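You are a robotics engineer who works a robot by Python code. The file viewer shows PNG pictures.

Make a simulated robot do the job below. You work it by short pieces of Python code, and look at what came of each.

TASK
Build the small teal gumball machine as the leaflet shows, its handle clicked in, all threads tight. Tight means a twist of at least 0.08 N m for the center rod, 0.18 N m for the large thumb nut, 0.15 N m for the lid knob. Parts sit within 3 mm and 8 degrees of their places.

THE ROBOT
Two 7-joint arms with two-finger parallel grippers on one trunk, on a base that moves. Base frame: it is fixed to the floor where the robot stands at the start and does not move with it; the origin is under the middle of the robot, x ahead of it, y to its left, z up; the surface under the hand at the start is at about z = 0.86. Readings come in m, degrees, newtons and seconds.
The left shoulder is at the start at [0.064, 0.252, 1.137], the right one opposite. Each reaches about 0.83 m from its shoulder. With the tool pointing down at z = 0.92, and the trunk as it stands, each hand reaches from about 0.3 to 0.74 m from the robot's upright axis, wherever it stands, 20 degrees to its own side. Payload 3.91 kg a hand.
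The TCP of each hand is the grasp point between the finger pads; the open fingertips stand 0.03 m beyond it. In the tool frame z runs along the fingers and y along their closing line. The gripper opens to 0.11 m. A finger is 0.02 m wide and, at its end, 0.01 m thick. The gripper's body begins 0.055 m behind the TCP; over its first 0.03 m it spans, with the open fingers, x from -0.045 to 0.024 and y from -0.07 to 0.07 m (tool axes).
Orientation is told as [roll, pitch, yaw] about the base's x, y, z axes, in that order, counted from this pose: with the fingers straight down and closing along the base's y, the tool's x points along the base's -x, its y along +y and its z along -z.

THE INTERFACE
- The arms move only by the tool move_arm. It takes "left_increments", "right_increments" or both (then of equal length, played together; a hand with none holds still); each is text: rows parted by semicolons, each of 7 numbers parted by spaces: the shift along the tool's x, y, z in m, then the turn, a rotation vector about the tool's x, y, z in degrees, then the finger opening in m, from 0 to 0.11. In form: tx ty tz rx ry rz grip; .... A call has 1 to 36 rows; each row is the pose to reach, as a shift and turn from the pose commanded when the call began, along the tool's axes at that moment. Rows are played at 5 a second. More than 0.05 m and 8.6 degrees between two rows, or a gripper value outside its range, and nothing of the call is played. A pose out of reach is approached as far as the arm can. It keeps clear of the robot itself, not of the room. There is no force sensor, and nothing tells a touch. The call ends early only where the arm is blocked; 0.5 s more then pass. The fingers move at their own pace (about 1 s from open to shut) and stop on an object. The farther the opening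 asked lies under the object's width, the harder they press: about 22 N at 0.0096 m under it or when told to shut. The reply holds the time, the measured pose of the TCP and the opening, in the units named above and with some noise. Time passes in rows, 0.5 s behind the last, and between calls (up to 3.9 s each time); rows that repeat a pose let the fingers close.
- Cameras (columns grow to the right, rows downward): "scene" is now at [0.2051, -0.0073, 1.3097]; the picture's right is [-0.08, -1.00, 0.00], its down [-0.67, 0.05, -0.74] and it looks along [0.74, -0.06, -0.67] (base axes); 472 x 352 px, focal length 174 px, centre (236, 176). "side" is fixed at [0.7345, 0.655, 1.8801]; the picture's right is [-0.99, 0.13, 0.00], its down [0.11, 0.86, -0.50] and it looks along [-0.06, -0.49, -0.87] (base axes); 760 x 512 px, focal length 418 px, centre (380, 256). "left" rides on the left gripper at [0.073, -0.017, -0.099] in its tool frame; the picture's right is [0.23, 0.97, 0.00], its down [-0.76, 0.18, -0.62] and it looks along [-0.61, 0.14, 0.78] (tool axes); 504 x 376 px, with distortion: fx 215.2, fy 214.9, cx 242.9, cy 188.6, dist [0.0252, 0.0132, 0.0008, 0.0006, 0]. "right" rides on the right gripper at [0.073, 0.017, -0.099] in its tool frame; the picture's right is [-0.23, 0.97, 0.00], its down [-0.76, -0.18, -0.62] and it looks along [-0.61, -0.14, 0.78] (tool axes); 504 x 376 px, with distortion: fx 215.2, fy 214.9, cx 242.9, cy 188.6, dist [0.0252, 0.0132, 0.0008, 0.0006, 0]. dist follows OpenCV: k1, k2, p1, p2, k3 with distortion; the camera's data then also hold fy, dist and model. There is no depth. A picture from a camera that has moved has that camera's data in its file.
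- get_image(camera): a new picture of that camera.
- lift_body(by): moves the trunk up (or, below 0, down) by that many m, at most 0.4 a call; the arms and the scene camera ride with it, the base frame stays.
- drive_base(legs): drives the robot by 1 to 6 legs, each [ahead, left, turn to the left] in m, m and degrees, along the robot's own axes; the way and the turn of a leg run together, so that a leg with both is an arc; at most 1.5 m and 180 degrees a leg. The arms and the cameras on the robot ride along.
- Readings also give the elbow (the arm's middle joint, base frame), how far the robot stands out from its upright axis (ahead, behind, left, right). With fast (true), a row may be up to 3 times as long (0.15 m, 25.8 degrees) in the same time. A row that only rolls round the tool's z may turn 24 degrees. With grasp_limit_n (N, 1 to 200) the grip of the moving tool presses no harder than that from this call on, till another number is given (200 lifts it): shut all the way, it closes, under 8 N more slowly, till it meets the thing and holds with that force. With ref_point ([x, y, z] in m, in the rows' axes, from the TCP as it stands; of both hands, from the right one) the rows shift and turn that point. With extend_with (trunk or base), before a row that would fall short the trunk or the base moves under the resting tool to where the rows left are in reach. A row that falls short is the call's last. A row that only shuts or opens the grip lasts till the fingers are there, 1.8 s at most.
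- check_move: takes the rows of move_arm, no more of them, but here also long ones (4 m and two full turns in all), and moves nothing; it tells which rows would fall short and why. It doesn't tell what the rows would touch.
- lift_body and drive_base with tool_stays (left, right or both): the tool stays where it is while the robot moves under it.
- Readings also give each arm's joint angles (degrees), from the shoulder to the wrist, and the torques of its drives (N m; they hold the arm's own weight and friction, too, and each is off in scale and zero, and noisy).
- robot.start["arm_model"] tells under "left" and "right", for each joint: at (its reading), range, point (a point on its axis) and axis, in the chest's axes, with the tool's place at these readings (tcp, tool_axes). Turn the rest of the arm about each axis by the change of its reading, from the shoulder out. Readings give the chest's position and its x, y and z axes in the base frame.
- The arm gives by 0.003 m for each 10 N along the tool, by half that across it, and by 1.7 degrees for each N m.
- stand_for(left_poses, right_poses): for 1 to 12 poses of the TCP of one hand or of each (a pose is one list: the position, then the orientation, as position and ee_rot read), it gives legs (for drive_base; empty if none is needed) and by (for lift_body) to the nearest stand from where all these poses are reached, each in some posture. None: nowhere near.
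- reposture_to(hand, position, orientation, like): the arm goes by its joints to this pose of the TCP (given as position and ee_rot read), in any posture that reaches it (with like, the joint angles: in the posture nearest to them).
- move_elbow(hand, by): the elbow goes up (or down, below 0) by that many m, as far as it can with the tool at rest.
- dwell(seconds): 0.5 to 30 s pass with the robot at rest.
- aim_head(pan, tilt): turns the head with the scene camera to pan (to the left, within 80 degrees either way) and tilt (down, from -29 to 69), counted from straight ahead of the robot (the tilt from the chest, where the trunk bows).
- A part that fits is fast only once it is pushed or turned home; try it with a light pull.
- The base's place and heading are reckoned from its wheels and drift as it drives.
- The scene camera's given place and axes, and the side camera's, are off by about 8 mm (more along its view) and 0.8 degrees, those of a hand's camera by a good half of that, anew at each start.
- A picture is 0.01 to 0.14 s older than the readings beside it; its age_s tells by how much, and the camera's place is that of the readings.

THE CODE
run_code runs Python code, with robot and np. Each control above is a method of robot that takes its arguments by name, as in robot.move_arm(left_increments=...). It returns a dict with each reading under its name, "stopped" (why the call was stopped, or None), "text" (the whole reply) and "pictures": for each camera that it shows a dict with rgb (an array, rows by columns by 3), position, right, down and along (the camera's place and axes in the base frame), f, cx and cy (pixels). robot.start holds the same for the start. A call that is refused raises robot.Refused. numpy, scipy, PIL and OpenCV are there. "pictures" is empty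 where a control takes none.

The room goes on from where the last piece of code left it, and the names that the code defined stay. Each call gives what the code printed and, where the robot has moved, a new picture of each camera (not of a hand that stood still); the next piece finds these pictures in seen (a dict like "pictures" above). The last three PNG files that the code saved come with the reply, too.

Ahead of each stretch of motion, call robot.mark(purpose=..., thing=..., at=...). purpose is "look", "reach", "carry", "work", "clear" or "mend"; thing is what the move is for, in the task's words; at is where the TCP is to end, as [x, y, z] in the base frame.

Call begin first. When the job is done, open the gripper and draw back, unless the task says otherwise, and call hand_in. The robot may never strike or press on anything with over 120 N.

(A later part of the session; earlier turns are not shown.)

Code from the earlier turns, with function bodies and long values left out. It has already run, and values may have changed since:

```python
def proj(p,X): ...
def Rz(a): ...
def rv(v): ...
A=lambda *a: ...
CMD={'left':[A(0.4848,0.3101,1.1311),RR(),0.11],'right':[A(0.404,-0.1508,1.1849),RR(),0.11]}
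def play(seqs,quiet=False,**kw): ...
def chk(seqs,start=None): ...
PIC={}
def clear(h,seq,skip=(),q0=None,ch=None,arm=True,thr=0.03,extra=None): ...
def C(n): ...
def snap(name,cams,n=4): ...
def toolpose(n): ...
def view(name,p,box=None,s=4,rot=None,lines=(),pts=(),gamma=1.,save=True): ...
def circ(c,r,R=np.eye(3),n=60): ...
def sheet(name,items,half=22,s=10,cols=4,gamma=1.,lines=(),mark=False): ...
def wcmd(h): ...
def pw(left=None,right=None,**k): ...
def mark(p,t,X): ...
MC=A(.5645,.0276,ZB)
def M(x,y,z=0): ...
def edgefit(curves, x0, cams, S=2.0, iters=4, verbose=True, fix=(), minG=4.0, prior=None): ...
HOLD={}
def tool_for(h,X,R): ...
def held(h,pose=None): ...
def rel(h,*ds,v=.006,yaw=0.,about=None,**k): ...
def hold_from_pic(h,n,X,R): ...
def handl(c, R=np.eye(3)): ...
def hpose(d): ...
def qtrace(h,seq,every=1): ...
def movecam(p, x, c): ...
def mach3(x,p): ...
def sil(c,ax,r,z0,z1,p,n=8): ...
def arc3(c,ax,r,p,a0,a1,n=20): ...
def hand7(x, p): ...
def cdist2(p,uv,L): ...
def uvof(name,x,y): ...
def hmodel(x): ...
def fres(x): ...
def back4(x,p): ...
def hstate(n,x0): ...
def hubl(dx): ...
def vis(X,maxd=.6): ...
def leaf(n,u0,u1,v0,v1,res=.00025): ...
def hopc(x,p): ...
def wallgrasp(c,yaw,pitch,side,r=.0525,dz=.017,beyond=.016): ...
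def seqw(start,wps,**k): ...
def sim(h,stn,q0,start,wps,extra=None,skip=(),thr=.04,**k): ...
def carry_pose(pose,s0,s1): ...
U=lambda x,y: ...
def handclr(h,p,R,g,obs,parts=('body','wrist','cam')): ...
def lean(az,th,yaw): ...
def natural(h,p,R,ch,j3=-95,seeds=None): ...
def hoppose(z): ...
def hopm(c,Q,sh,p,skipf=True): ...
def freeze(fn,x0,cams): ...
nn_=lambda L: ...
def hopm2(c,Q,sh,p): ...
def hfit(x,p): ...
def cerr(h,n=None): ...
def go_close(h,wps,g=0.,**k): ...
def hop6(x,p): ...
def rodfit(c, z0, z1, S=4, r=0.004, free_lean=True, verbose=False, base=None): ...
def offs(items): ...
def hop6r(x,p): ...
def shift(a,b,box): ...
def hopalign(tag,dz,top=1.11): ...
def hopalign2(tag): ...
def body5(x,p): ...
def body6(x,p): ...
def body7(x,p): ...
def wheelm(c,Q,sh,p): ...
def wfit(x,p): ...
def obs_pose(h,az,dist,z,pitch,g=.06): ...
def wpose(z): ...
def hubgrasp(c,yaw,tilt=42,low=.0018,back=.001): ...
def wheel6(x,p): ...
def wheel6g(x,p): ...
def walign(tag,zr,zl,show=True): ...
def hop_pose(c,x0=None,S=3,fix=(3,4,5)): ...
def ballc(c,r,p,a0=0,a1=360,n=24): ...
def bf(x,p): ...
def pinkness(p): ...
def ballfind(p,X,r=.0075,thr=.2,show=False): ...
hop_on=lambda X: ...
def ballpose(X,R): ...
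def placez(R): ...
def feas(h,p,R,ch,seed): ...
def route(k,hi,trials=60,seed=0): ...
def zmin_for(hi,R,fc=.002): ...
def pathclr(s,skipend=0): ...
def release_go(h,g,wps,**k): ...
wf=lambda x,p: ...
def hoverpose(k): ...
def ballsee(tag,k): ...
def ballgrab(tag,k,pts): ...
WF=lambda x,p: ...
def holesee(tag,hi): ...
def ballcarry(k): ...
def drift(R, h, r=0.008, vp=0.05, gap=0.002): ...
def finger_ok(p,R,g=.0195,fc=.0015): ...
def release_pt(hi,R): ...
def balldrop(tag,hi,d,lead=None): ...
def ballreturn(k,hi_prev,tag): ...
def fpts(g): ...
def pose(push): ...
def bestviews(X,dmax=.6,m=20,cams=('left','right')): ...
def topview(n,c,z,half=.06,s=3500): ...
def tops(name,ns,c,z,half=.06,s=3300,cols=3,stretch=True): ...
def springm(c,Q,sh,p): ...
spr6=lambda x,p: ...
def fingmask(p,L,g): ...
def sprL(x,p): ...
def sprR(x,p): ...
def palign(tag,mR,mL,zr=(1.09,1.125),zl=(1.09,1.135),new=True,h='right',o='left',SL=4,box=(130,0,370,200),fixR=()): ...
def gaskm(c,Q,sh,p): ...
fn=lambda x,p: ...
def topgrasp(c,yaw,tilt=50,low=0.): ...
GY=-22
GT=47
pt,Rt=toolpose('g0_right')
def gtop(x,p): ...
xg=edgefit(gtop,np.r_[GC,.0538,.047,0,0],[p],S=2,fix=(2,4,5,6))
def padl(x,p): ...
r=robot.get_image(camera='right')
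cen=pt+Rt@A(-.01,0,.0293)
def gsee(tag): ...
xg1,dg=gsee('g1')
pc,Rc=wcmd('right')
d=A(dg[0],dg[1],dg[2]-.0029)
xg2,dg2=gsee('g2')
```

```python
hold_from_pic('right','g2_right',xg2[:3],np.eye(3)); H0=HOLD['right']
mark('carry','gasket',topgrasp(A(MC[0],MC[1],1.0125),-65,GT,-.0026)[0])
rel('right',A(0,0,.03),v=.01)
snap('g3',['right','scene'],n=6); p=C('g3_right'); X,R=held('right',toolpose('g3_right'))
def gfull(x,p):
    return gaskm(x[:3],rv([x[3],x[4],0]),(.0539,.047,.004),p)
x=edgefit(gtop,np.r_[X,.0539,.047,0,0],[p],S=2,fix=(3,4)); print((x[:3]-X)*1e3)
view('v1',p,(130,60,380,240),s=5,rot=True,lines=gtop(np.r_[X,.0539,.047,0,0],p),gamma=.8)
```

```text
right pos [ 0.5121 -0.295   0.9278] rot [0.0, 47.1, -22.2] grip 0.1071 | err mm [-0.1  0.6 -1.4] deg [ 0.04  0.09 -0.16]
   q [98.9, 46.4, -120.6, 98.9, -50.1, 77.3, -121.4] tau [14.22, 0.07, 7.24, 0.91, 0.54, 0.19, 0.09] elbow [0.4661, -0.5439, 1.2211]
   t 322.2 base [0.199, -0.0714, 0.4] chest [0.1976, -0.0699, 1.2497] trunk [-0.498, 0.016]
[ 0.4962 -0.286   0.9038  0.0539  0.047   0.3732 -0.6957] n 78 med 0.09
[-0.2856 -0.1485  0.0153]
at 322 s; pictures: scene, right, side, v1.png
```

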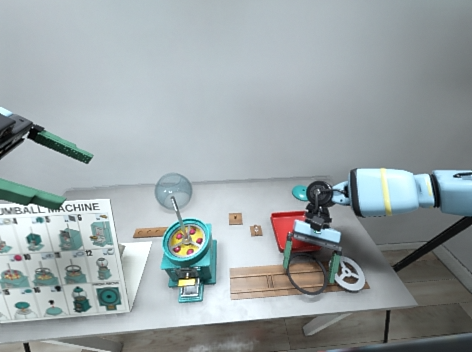

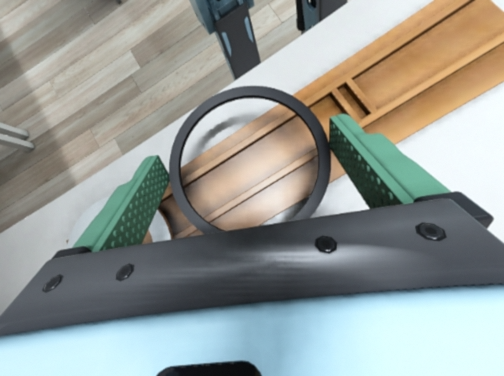

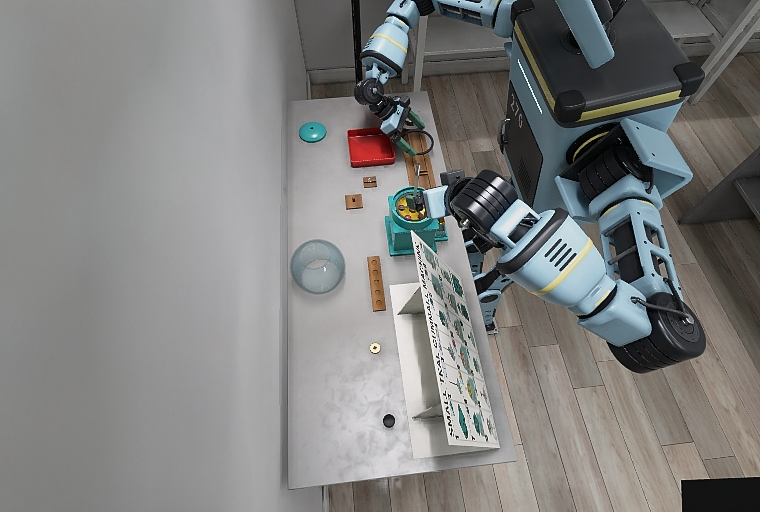

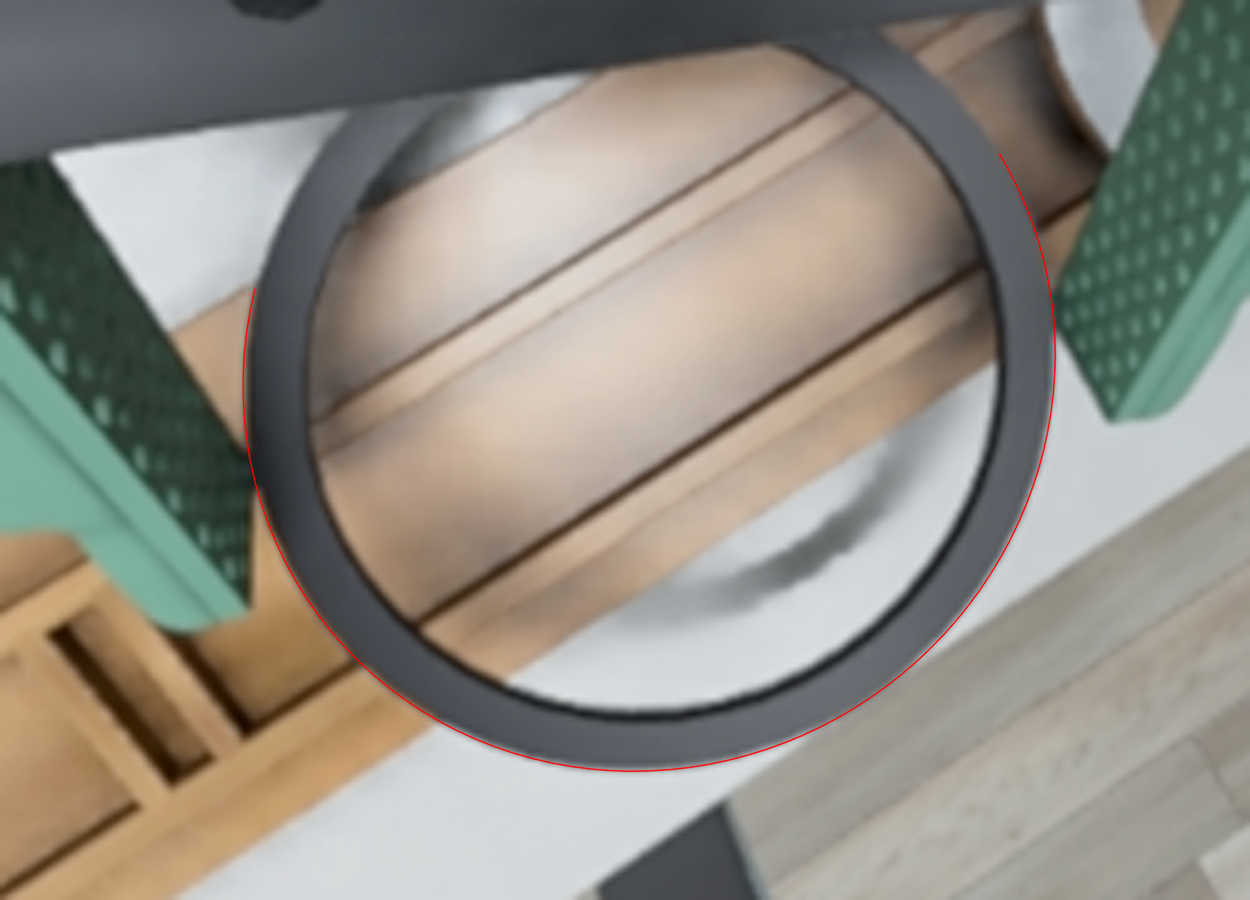

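```python
g=CMD['right'][2]; GP=-60; Q=Rz(GP-GY); u=Rz(GP)[:,0]; c0=A(MC[0]+.0007,MC[1]+.0002,0)
T_=lambda X,Q_:tool_for('right',X,Q_)
wp=[T_(A(.52,-.23,1.04),Rz(-12))+(g,.03),T_(A(.565,-.085,1.175),Rz(-32))+(g,.035),T_(c0+u*.018+A(0,0,1.18),Q)+(g,.025),T_(c0+u*.012+A(0,0,1.06),Q)+(g,.025),T_(c0+A(0,0,1.022),Q)+(g,.012)]
s=pw(None,wp,w=7.5); t_,Q_=HOLD['right']; load=np.r_[circ(t_,.0539,Q_,60),circ(t_-Q_[:,2]*.004,.047,Q_,60)]
clear('right',[(a,b,.1076) for a,b,c in s['right']],skip=('table',),thr=.03,extra=load); c=chk(s); print(c); assert 'every row' in c
play(s)
snap('g4',['right','left'],n=6)
view('v1','g4_right',(130,60,380,240),s=5,rot=True)
p=C('g4_left'); u_=proj(p,M(0,0,.11)); view('v2',p,(u_[0]-70,0,u_[0]+70,u_[1]+60),s=7,rot=True)
```

```text
right 25 rows; near: {'finger-hopper': (9, 24), 'load-hopper': (11, 24), 'cam-rod': (15, 24), 'load-rod': (17, 13), 'load-spring': (19, 24), 'finger-spring': (21, 24), 'load-tray': (26, 0)} q [ 110.   15. -113.   94.  -33.   42.  -73.]
every row is in reach
right pos [0.573  0.0144 1.0451] rot [-0.2, 47.2, -60.7] grip 0.1071 | err mm [ 0.3  1.5 -1.6] deg [-0.06  0.08 -0.14]
   q [110.1, 14.7, -113.4, 94.3, -33.6, 41.4, -72.8] tau [17.08, 0.15, 8.96, -0.93, 0.46, -0.26, 0.07] elbow [0.5465, -0.3819, 1.2834]
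   t 327.7 base [0.199, -0.0714, 0.4] chest [0.1982, -0.0698, 1.249] trunk [-0.498, 0.016]
at 328 s; pictures: scene, right, side, v1.png, v2.png
```

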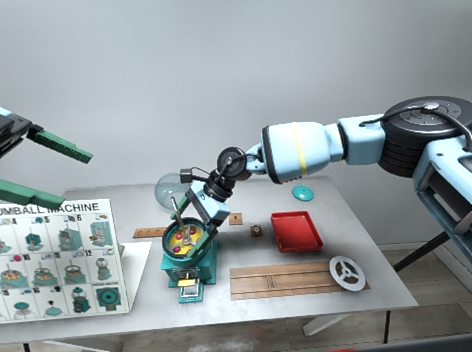

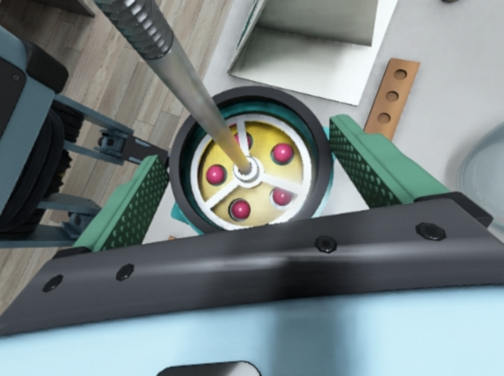

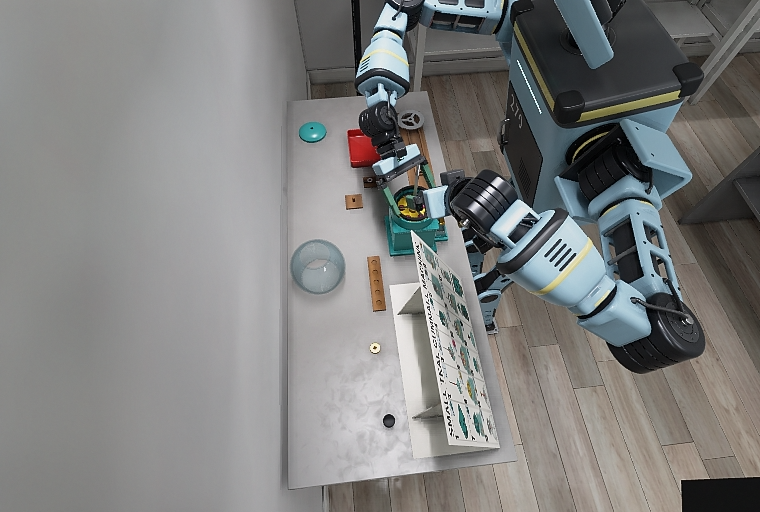

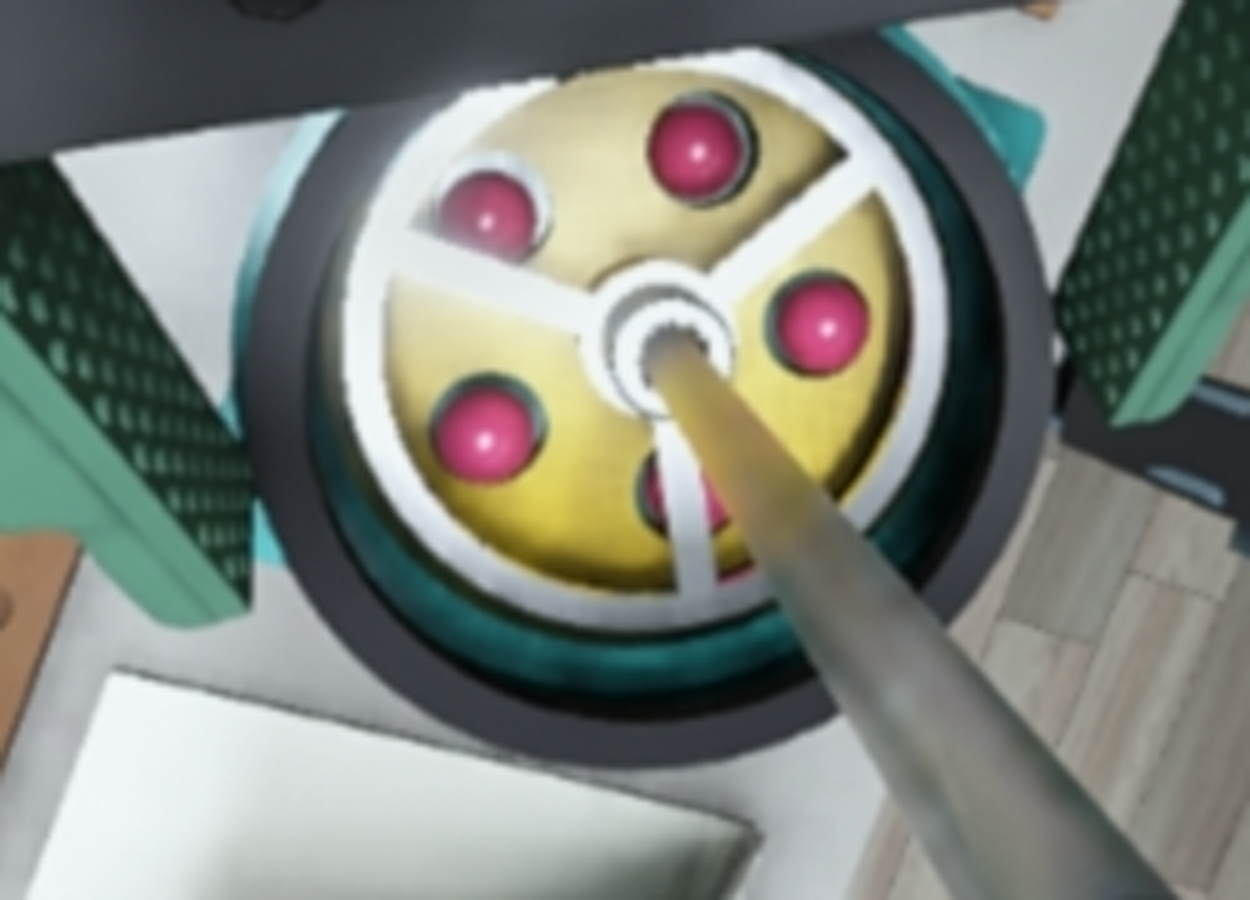

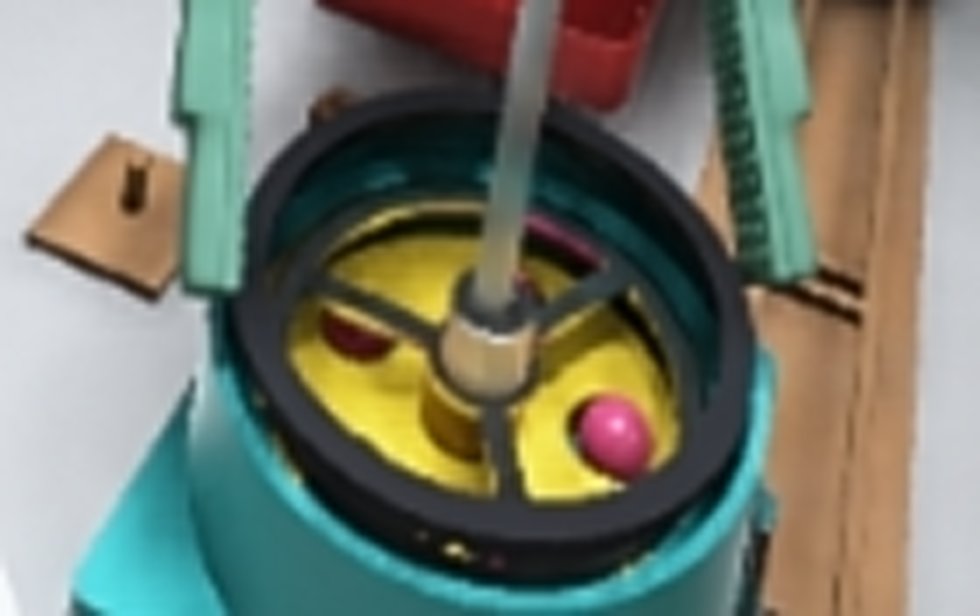

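```python
def warc(c,r,a0,a1,n=40,R_=np.eye(3)):
    a=np.radians(np.linspace(a0,a1,n)); return np.array(c)+(np.c_[np.cos(a),np.sin(a),0*a]*r)@R_.T
def galign(tag,new=True):
    if new: snap(tag,['right','left'],n=6)
    p=C(tag+'_right'); X,R=held('right',toolpose(tag+'_right')); b=GP+180
    gm=lambda x,p:[warc(x[:3],.0539,b-60,b+20,40,rv([x[3],x[4],0])),warc(x[:3],.0539,b+55,b+85,20,rv([x[3],x[4],0])),warc(x[:3],.0539,b-115,b-95,10,rv([x[3],x[4],0]))]
    xg_=edgefit(gm,np.r_[X,0,0],[p],S=1.5,fix=(2,3,4))
    sm=lambda x,p:[warc(x[:3],.0404,b-110,b+25,50),warc(x[:3],.0404,b+65,b+130,30),warc(x[:3],.0454,b-110,b+25,50),warc(x[:3],.0454,b+65,b+130,30),warc(x[:3],.0404,b+130,b+250,30)]
    xs=edgefit(sm,[MC[0],MC[1],.9995],[p],S=3,verbose=False); xs=edgefit(sm,xs,[p],S=1.2)
    hm=lambda x,p:[warc(x[:3],.0478,b-60,b+20,40),warc(x[:3],.0478,b+60,b+110,20),warc(x[:3]+A(0,0,.01),.0577,b-135,b-100,20),warc(x[:3]+A(0,0,.01),.0577,b+135,b+150,10)]
    xh=edgefit(hm,xs+A(0,0,.0005),[p],S=1.2,fix=(2,))
    print('spring-ring',(xs-xg_[:3])*1e3,'hopper-ring',(xh-xg_[:3])*1e3,'held',(X-xg_[:3])*1e3)
    view('v1',p,(150,75,350,235),s=6,rot=True,lines=gm(xg_,p)+sm(xs,p)+hm(xh,p),gamma=.7)
    q=C(tag+'_left'); gl=lambda x,p:gaskm(x[:3],rv([x[3],x[4],0]),(.0539,.047,.004),p)
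    xl=edgefit(gl,np.r_[X,0,0],[q],S=3,verbose=False); xl=edgefit(gl,xl,[q],S=1.2); xhl=hop_pose(C('g0_left'),S=3); print('left: hopper top - ring top',(xhl[:3]+A(0,0,.034)-xl[:3])*1e3)
    u_=proj(q,M(0,0,.11)); view('v2',q,(u_[0]-70,0,u_[0]+70,u_[1]+60),s=7,rot=True,lines=gl(xl,q),gamma=.7)
    return xs-xg_[:3],xh-xg_[:3]
ds,dh=galign('g4',new=False)
```

```text
[0.5647 0.0309 1.0208 0.     0.    ] n 62 med 0.07
[0.5646 0.0286 1.0015] n 167 med 0.2
[0.5649 0.0289 1.002 ] n 58 med 0.14
spring-ring [ -0.0428  -2.2877 -19.3029] hopper-ring [  0.2861  -2.0357 -18.8029] held [0.058  0.1003 0.    ]
[ 0.5662  0.0326  1.024  -2.0047 -0.2265] n 111 med 0.2
[ 0.5667  0.03    0.9764 -0.6     0.      0.    ] n 114 med 0.07
left: hopper top - ring top [  0.4444  -2.5975 -13.6396]
at 328 s; pictures: v1.png, v2.png
```

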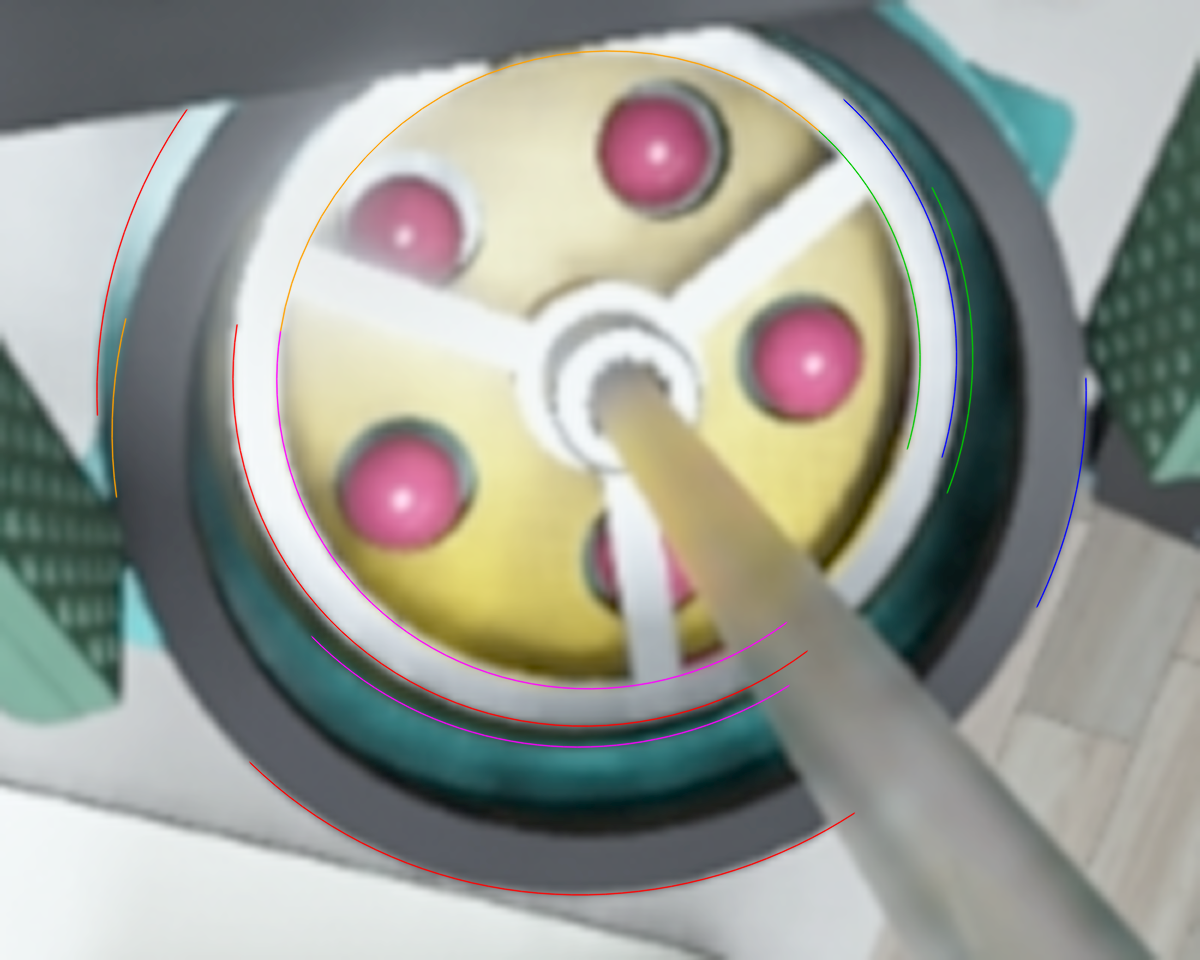

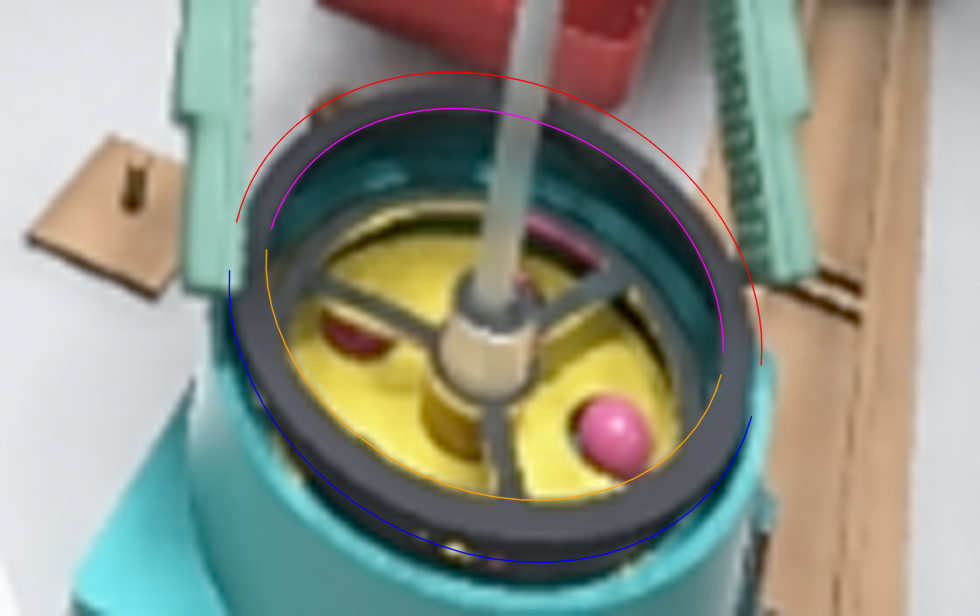

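```python
rel('right',A(.0001,-.0021,-.0055),v=.004)
ds,dh=galign('g5')
```

```text
right pos [0.5726 0.012  1.0402] rot [-0.2, 47.2, -60.7] grip 0.1071 | err mm [-0.2  1.2 -1. ] deg [-0.06  0.08 -0.14]
   q [109.5, 15.0, -113.6, 94.4, -34.0, 41.3, -73.1] tau [16.29, -0.56, 8.81, -0.9, 0.37, -0.44, 0.0] elbow [0.5447, -0.3796, 1.2794]
   t 328.8 base [0.199, -0.0714, 0.4] chest [0.1982, -0.0698, 1.249] trunk [-0.498, 0.016]
[0.563  0.0283 1.0158 0.     0.    ] n 62 med 0.07
[0.5631 0.0288 1.0005] n 164 med 0.2
[0.5634 0.0292 1.001 ] n 65 med 0.18
spring-ring [  0.1046   0.4464 -15.2652] hopper-ring [  0.3957   0.8529 -14.7652] held [0.0322 0.1498 0.    ]
[0.5664 0.028  1.0156 0.0219 0.0329] n 95 med 0.17
[ 0.5667  0.03    0.9764 -0.6     0.      0.    ] n 114 med 0.07
left: hopper top - ring top [ 0.305   2.0093 -5.2473]
at 329 s; pictures: scene, right, side, v1.png, v2.png
```

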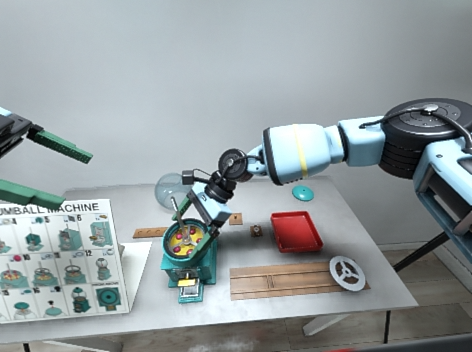

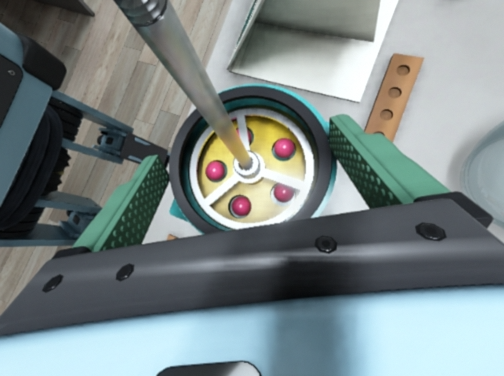

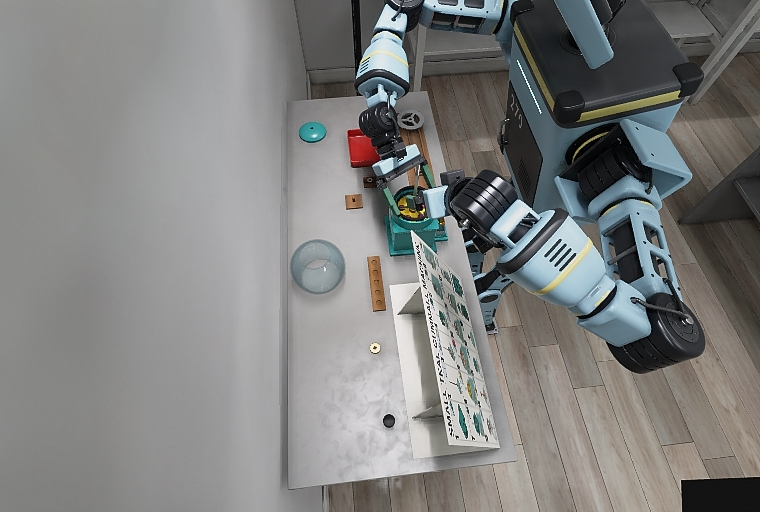

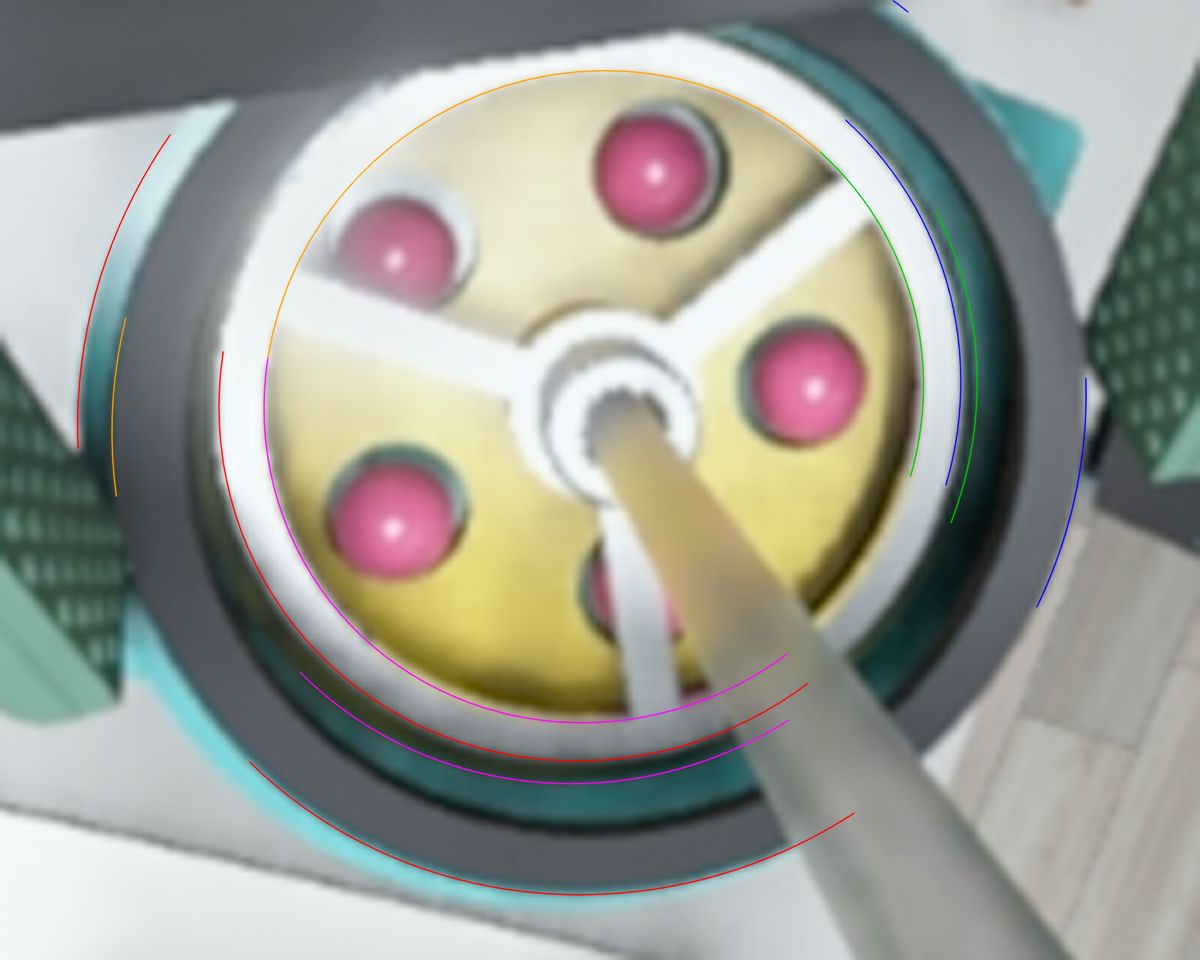

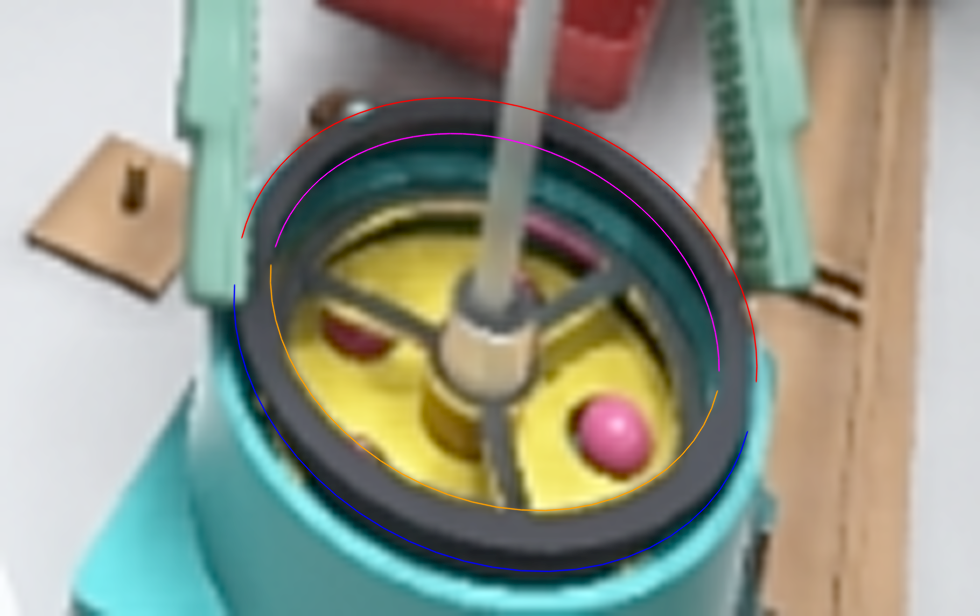

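```python
rel('right',A(.00025,.0006,-.0012),A(.00025,.0006,-.0033),v=.002)
ds,dh=galign('g6')
```

```text
right pos [0.572  0.0122 1.0381] rot [0.0, 47.1, -60.7] grip 0.1071 | err mm [-1.   0.8  0.2] deg [-0.08 -0.08 -0.29]
   q [109.3, 15.0, -113.6, 94.3, -34.1, 41.1, -73.3] tau [14.97, -0.34, 7.93, -0.91, 0.23, -0.33, 0.06] elbow [0.5462, -0.3813, 1.28]
   t 329.8 base [0.199, -0.0714, 0.4] chest [0.1979, -0.0699, 1.2491] trunk [-0.498, 0.016]
[0.5646 0.0289 1.0143 0.     0.    ] n 62 med 0.07
[0.5645 0.029  1.0012] n 155 med 0.2
[0.5648 0.0294 1.0017] n 66 med 0.23
spring-ring [ -0.1025   0.1225 -13.167 ] hopper-ring [  0.2078   0.5111 -12.667 ] held [-0.0968  0.0322  0.    ]
[ 0.5659  0.0338  1.0191  1.2652 -0.4941] n 107 med 0.25
[ 0.5667  0.03    0.9764 -0.6     0.      0.    ] n 114 med 0.07
left: hopper top - ring top [ 0.7544 -3.7798 -8.6828]
at 330 s; pictures: scene, side, v1.png, v2.png
```

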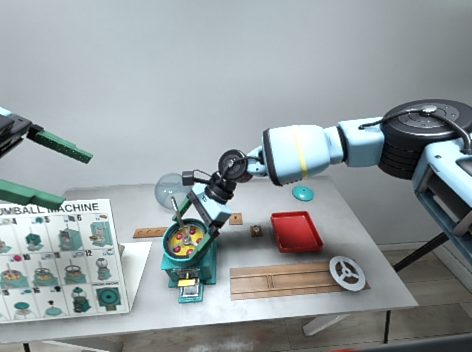

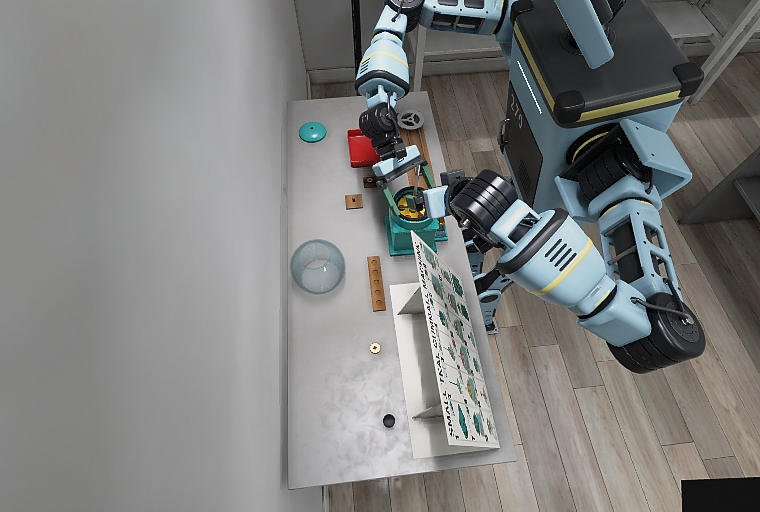

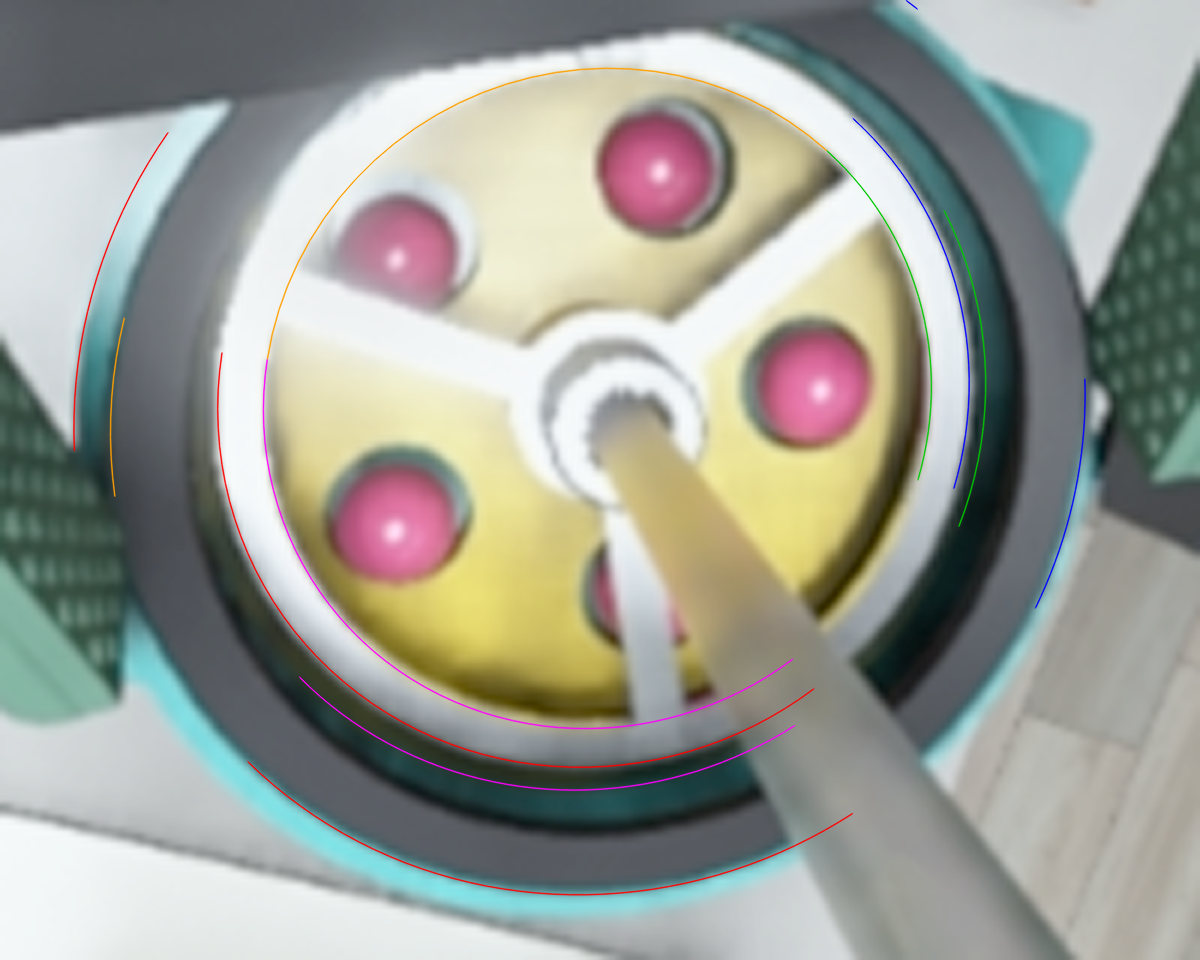

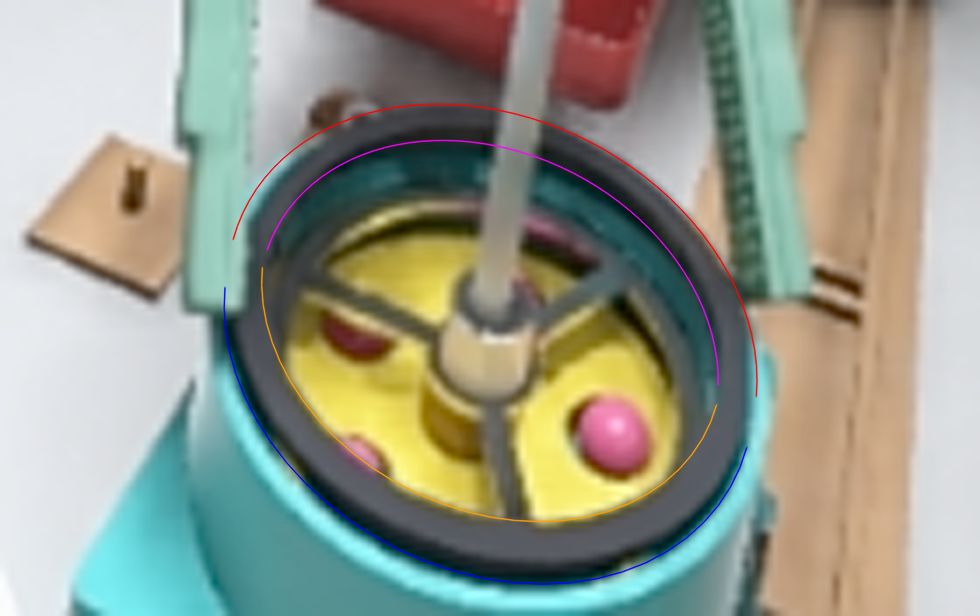

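```python
pc,Rc=wcmd('right')
play({'right':[(CMD['right'][0]+A(0,0,.0006),CMD['right'][1],.11)]*2})
snap('g7',['right','left'],n=6)
view('v1','g7_right',(150,75,350,235),s=6,rot=True,gamma=.7)
p=C('g7_left'); u_=proj(p,M(0,0,.11)); view('v2',p,(u_[0]-70,0,u_[0]+70,u_[1]+60),s=7,rot=True,gamma=.7)
```

```text
right pos [0.5721 0.0122 1.038 ] rot [-0.1, 47.4, -60.7] grip 0.1098 | err mm [-0.9  0.8 -0.5] deg [ 0.15  0.12 -0.21]
   q [109.2, 15.0, -113.5, 94.3, -34.0, 41.1, -73.4] tau [15.15, 0.13, 7.29, -0.72, 0.12, -0.24, 0.04] elbow [0.5465, -0.3828, 1.2777]
   t 330.4 base [0.199, -0.0714, 0.4] chest [0.198, -0.0699, 1.249] trunk [-0.498, 0.016]
at 330 s; pictures: scene, side, v1.png, v2.png
```

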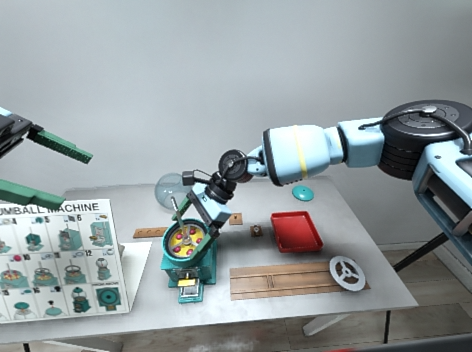

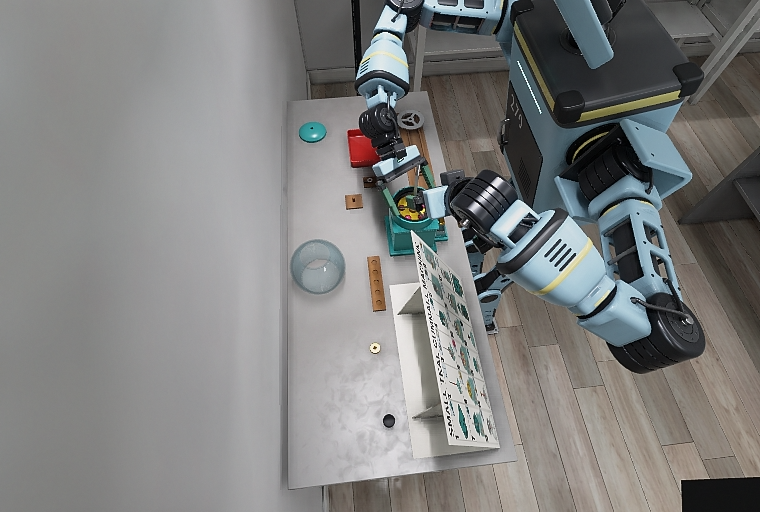

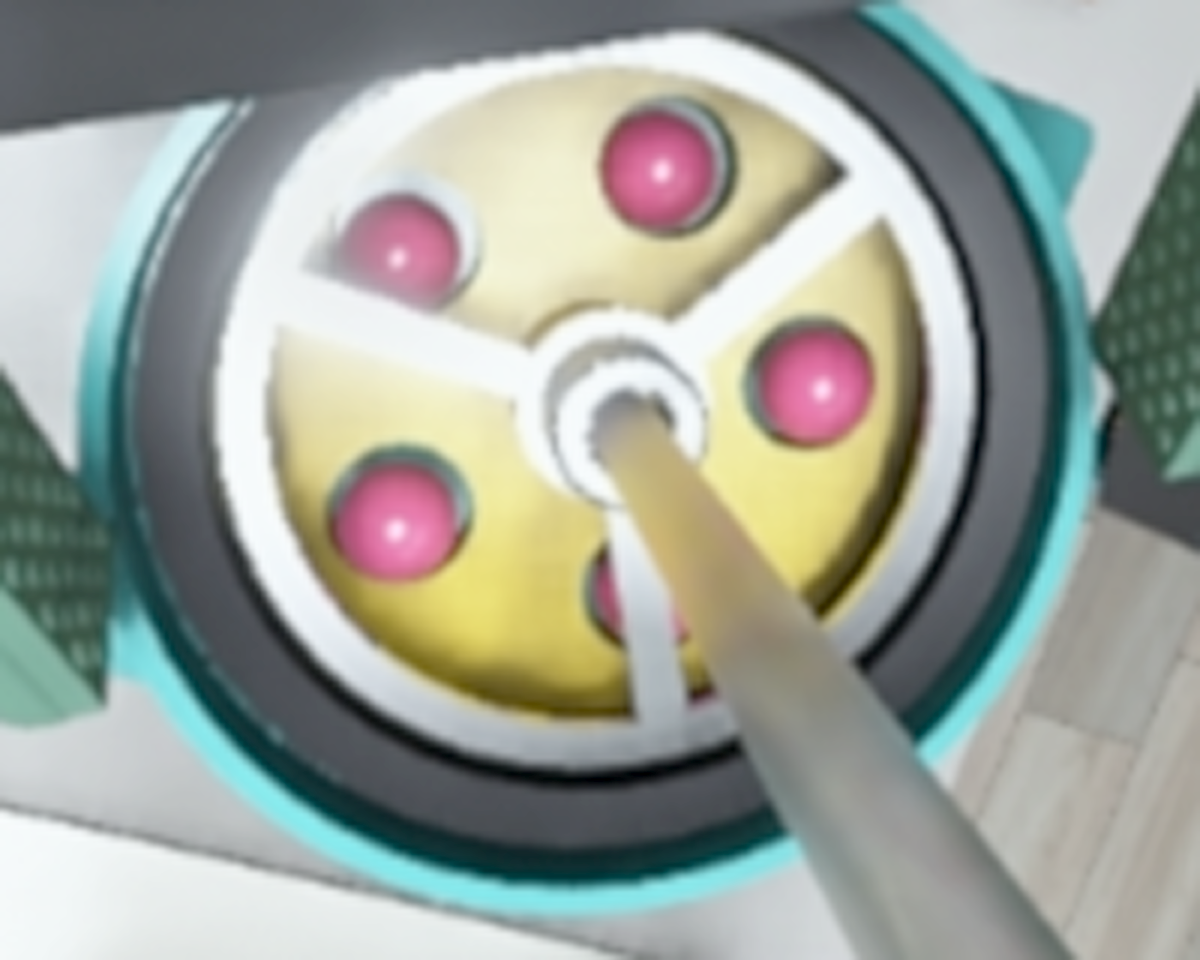

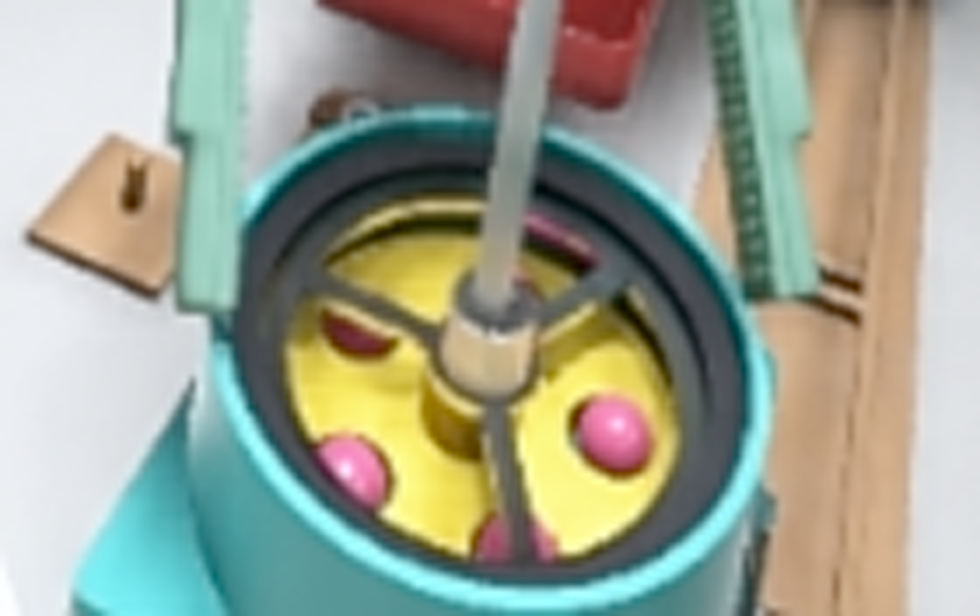

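```python
p=C('g7_right'); b=GP+180
gm=lambda x,p:[warc(x[:3],.047,b-100,b+20,60,rv([x[3],x[4],0])),warc(x[:3],.047,b+60,b+140,40,rv([x[3],x[4],0]))]
hm=lambda x,p:[warc(x[:3],.0577,b-80,b+25,40),warc(x[:3],.0577,b+52,b+80,20),warc(x[:3],.0577,b-135,b-105,20),warc(x[:3],.0577,b+135,b+150,10)]
xh=edgefit(hm,[.565,.0292,1.011],[p],S=2)
xg_=edgefit(gm,np.r_[xh[:2],xh[2]-.006,0,0],[p],S=1.3,fix=(3,4)); print((xg_[:3]-xh)*1e3)
q=C('g7_left'); xhl=hop_pose(C('g0_left'),S=3); u_=proj(q,M(0,0,.11)); view('v2',q,(u_[0]-70,0,u_[0]+70,u_[1]+60),s=7,rot=True,gamma=.55,lines=[circ(xhl[:3]+A(0,0,.028),.047),circ(xhl[:3]+A(0,0,.034),.0546)])
GL=A(.829,.12,.92)
its=bestviews(GL,dmax=.5,m=45); print(its[:24])
sheet('v1',[(t[1],GL) for t in its[:12]],half=66,s=3,cols=4)
```

```text
[0.5658 0.0287 1.0115] n 68 med 0.11
[0.5655 0.0282 1.0037 0.     0.    ] n 65 med 0.07
[-0.284  -0.5029 -7.7943]
[ 0.5667  0.03    0.9764 -0.6     0.      0.    ] n 114 med 0.07
[(0.337, 'c0_right', [291.0, 197.0], 5), (0.343, 'k1_right', [362.0, 164.0], 56), (0.401, 'e2_left', [240.0, 212.0], 16), (0.41, 'c3_right', [253.0, 197.0], 7), (0.417, 'n0_right', [377.0, 180.0], 23), (0.42, 'e1_left', [241.0, 200.0], 19), (0.422, 'p5_right', [176.0, 157.0], 20), (0.422, 'p6_right', [178.0, 159.0], 19), (0.423, 'j8_right', [211.0, 166.0], 17), (0.43, 'j7_right', [209.0, 153.0], 20), (0.433, 'a2_right', [363.0, 174.0], 46), (0.433, 'a3_right', [363.0, 174.0], 46), (0.447, 'a11_right', [79.0, 143.0], 46), (0.449, 'a9_right', [80.0, 141.0], 46), (0.451, 'a15_right', [103.0, 166.0], 45), (0.452, 'a13_right', [103.0, 167.0], 45), (0.453, 'a12_right', [103.0, 166.0], 45), (0.459, 'h4_right', [276.0, 210.0], 26), (0.466, 'a14_right', [165.0, 205.0], 43), (0.468, 'f11_right', [304.0, 128.0], 9), (0.468, 'h0_right', [304.0, 128.0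], 9), (0.471, 'f10_right', [302.0, 120.0], 10), (0.473, 'a10_right', [198.0, 214.0], 43), (0.473, 'f3_right', [302.0, 112.0], 12)]
at 330 s; pictures: v2.png, v1.png
```

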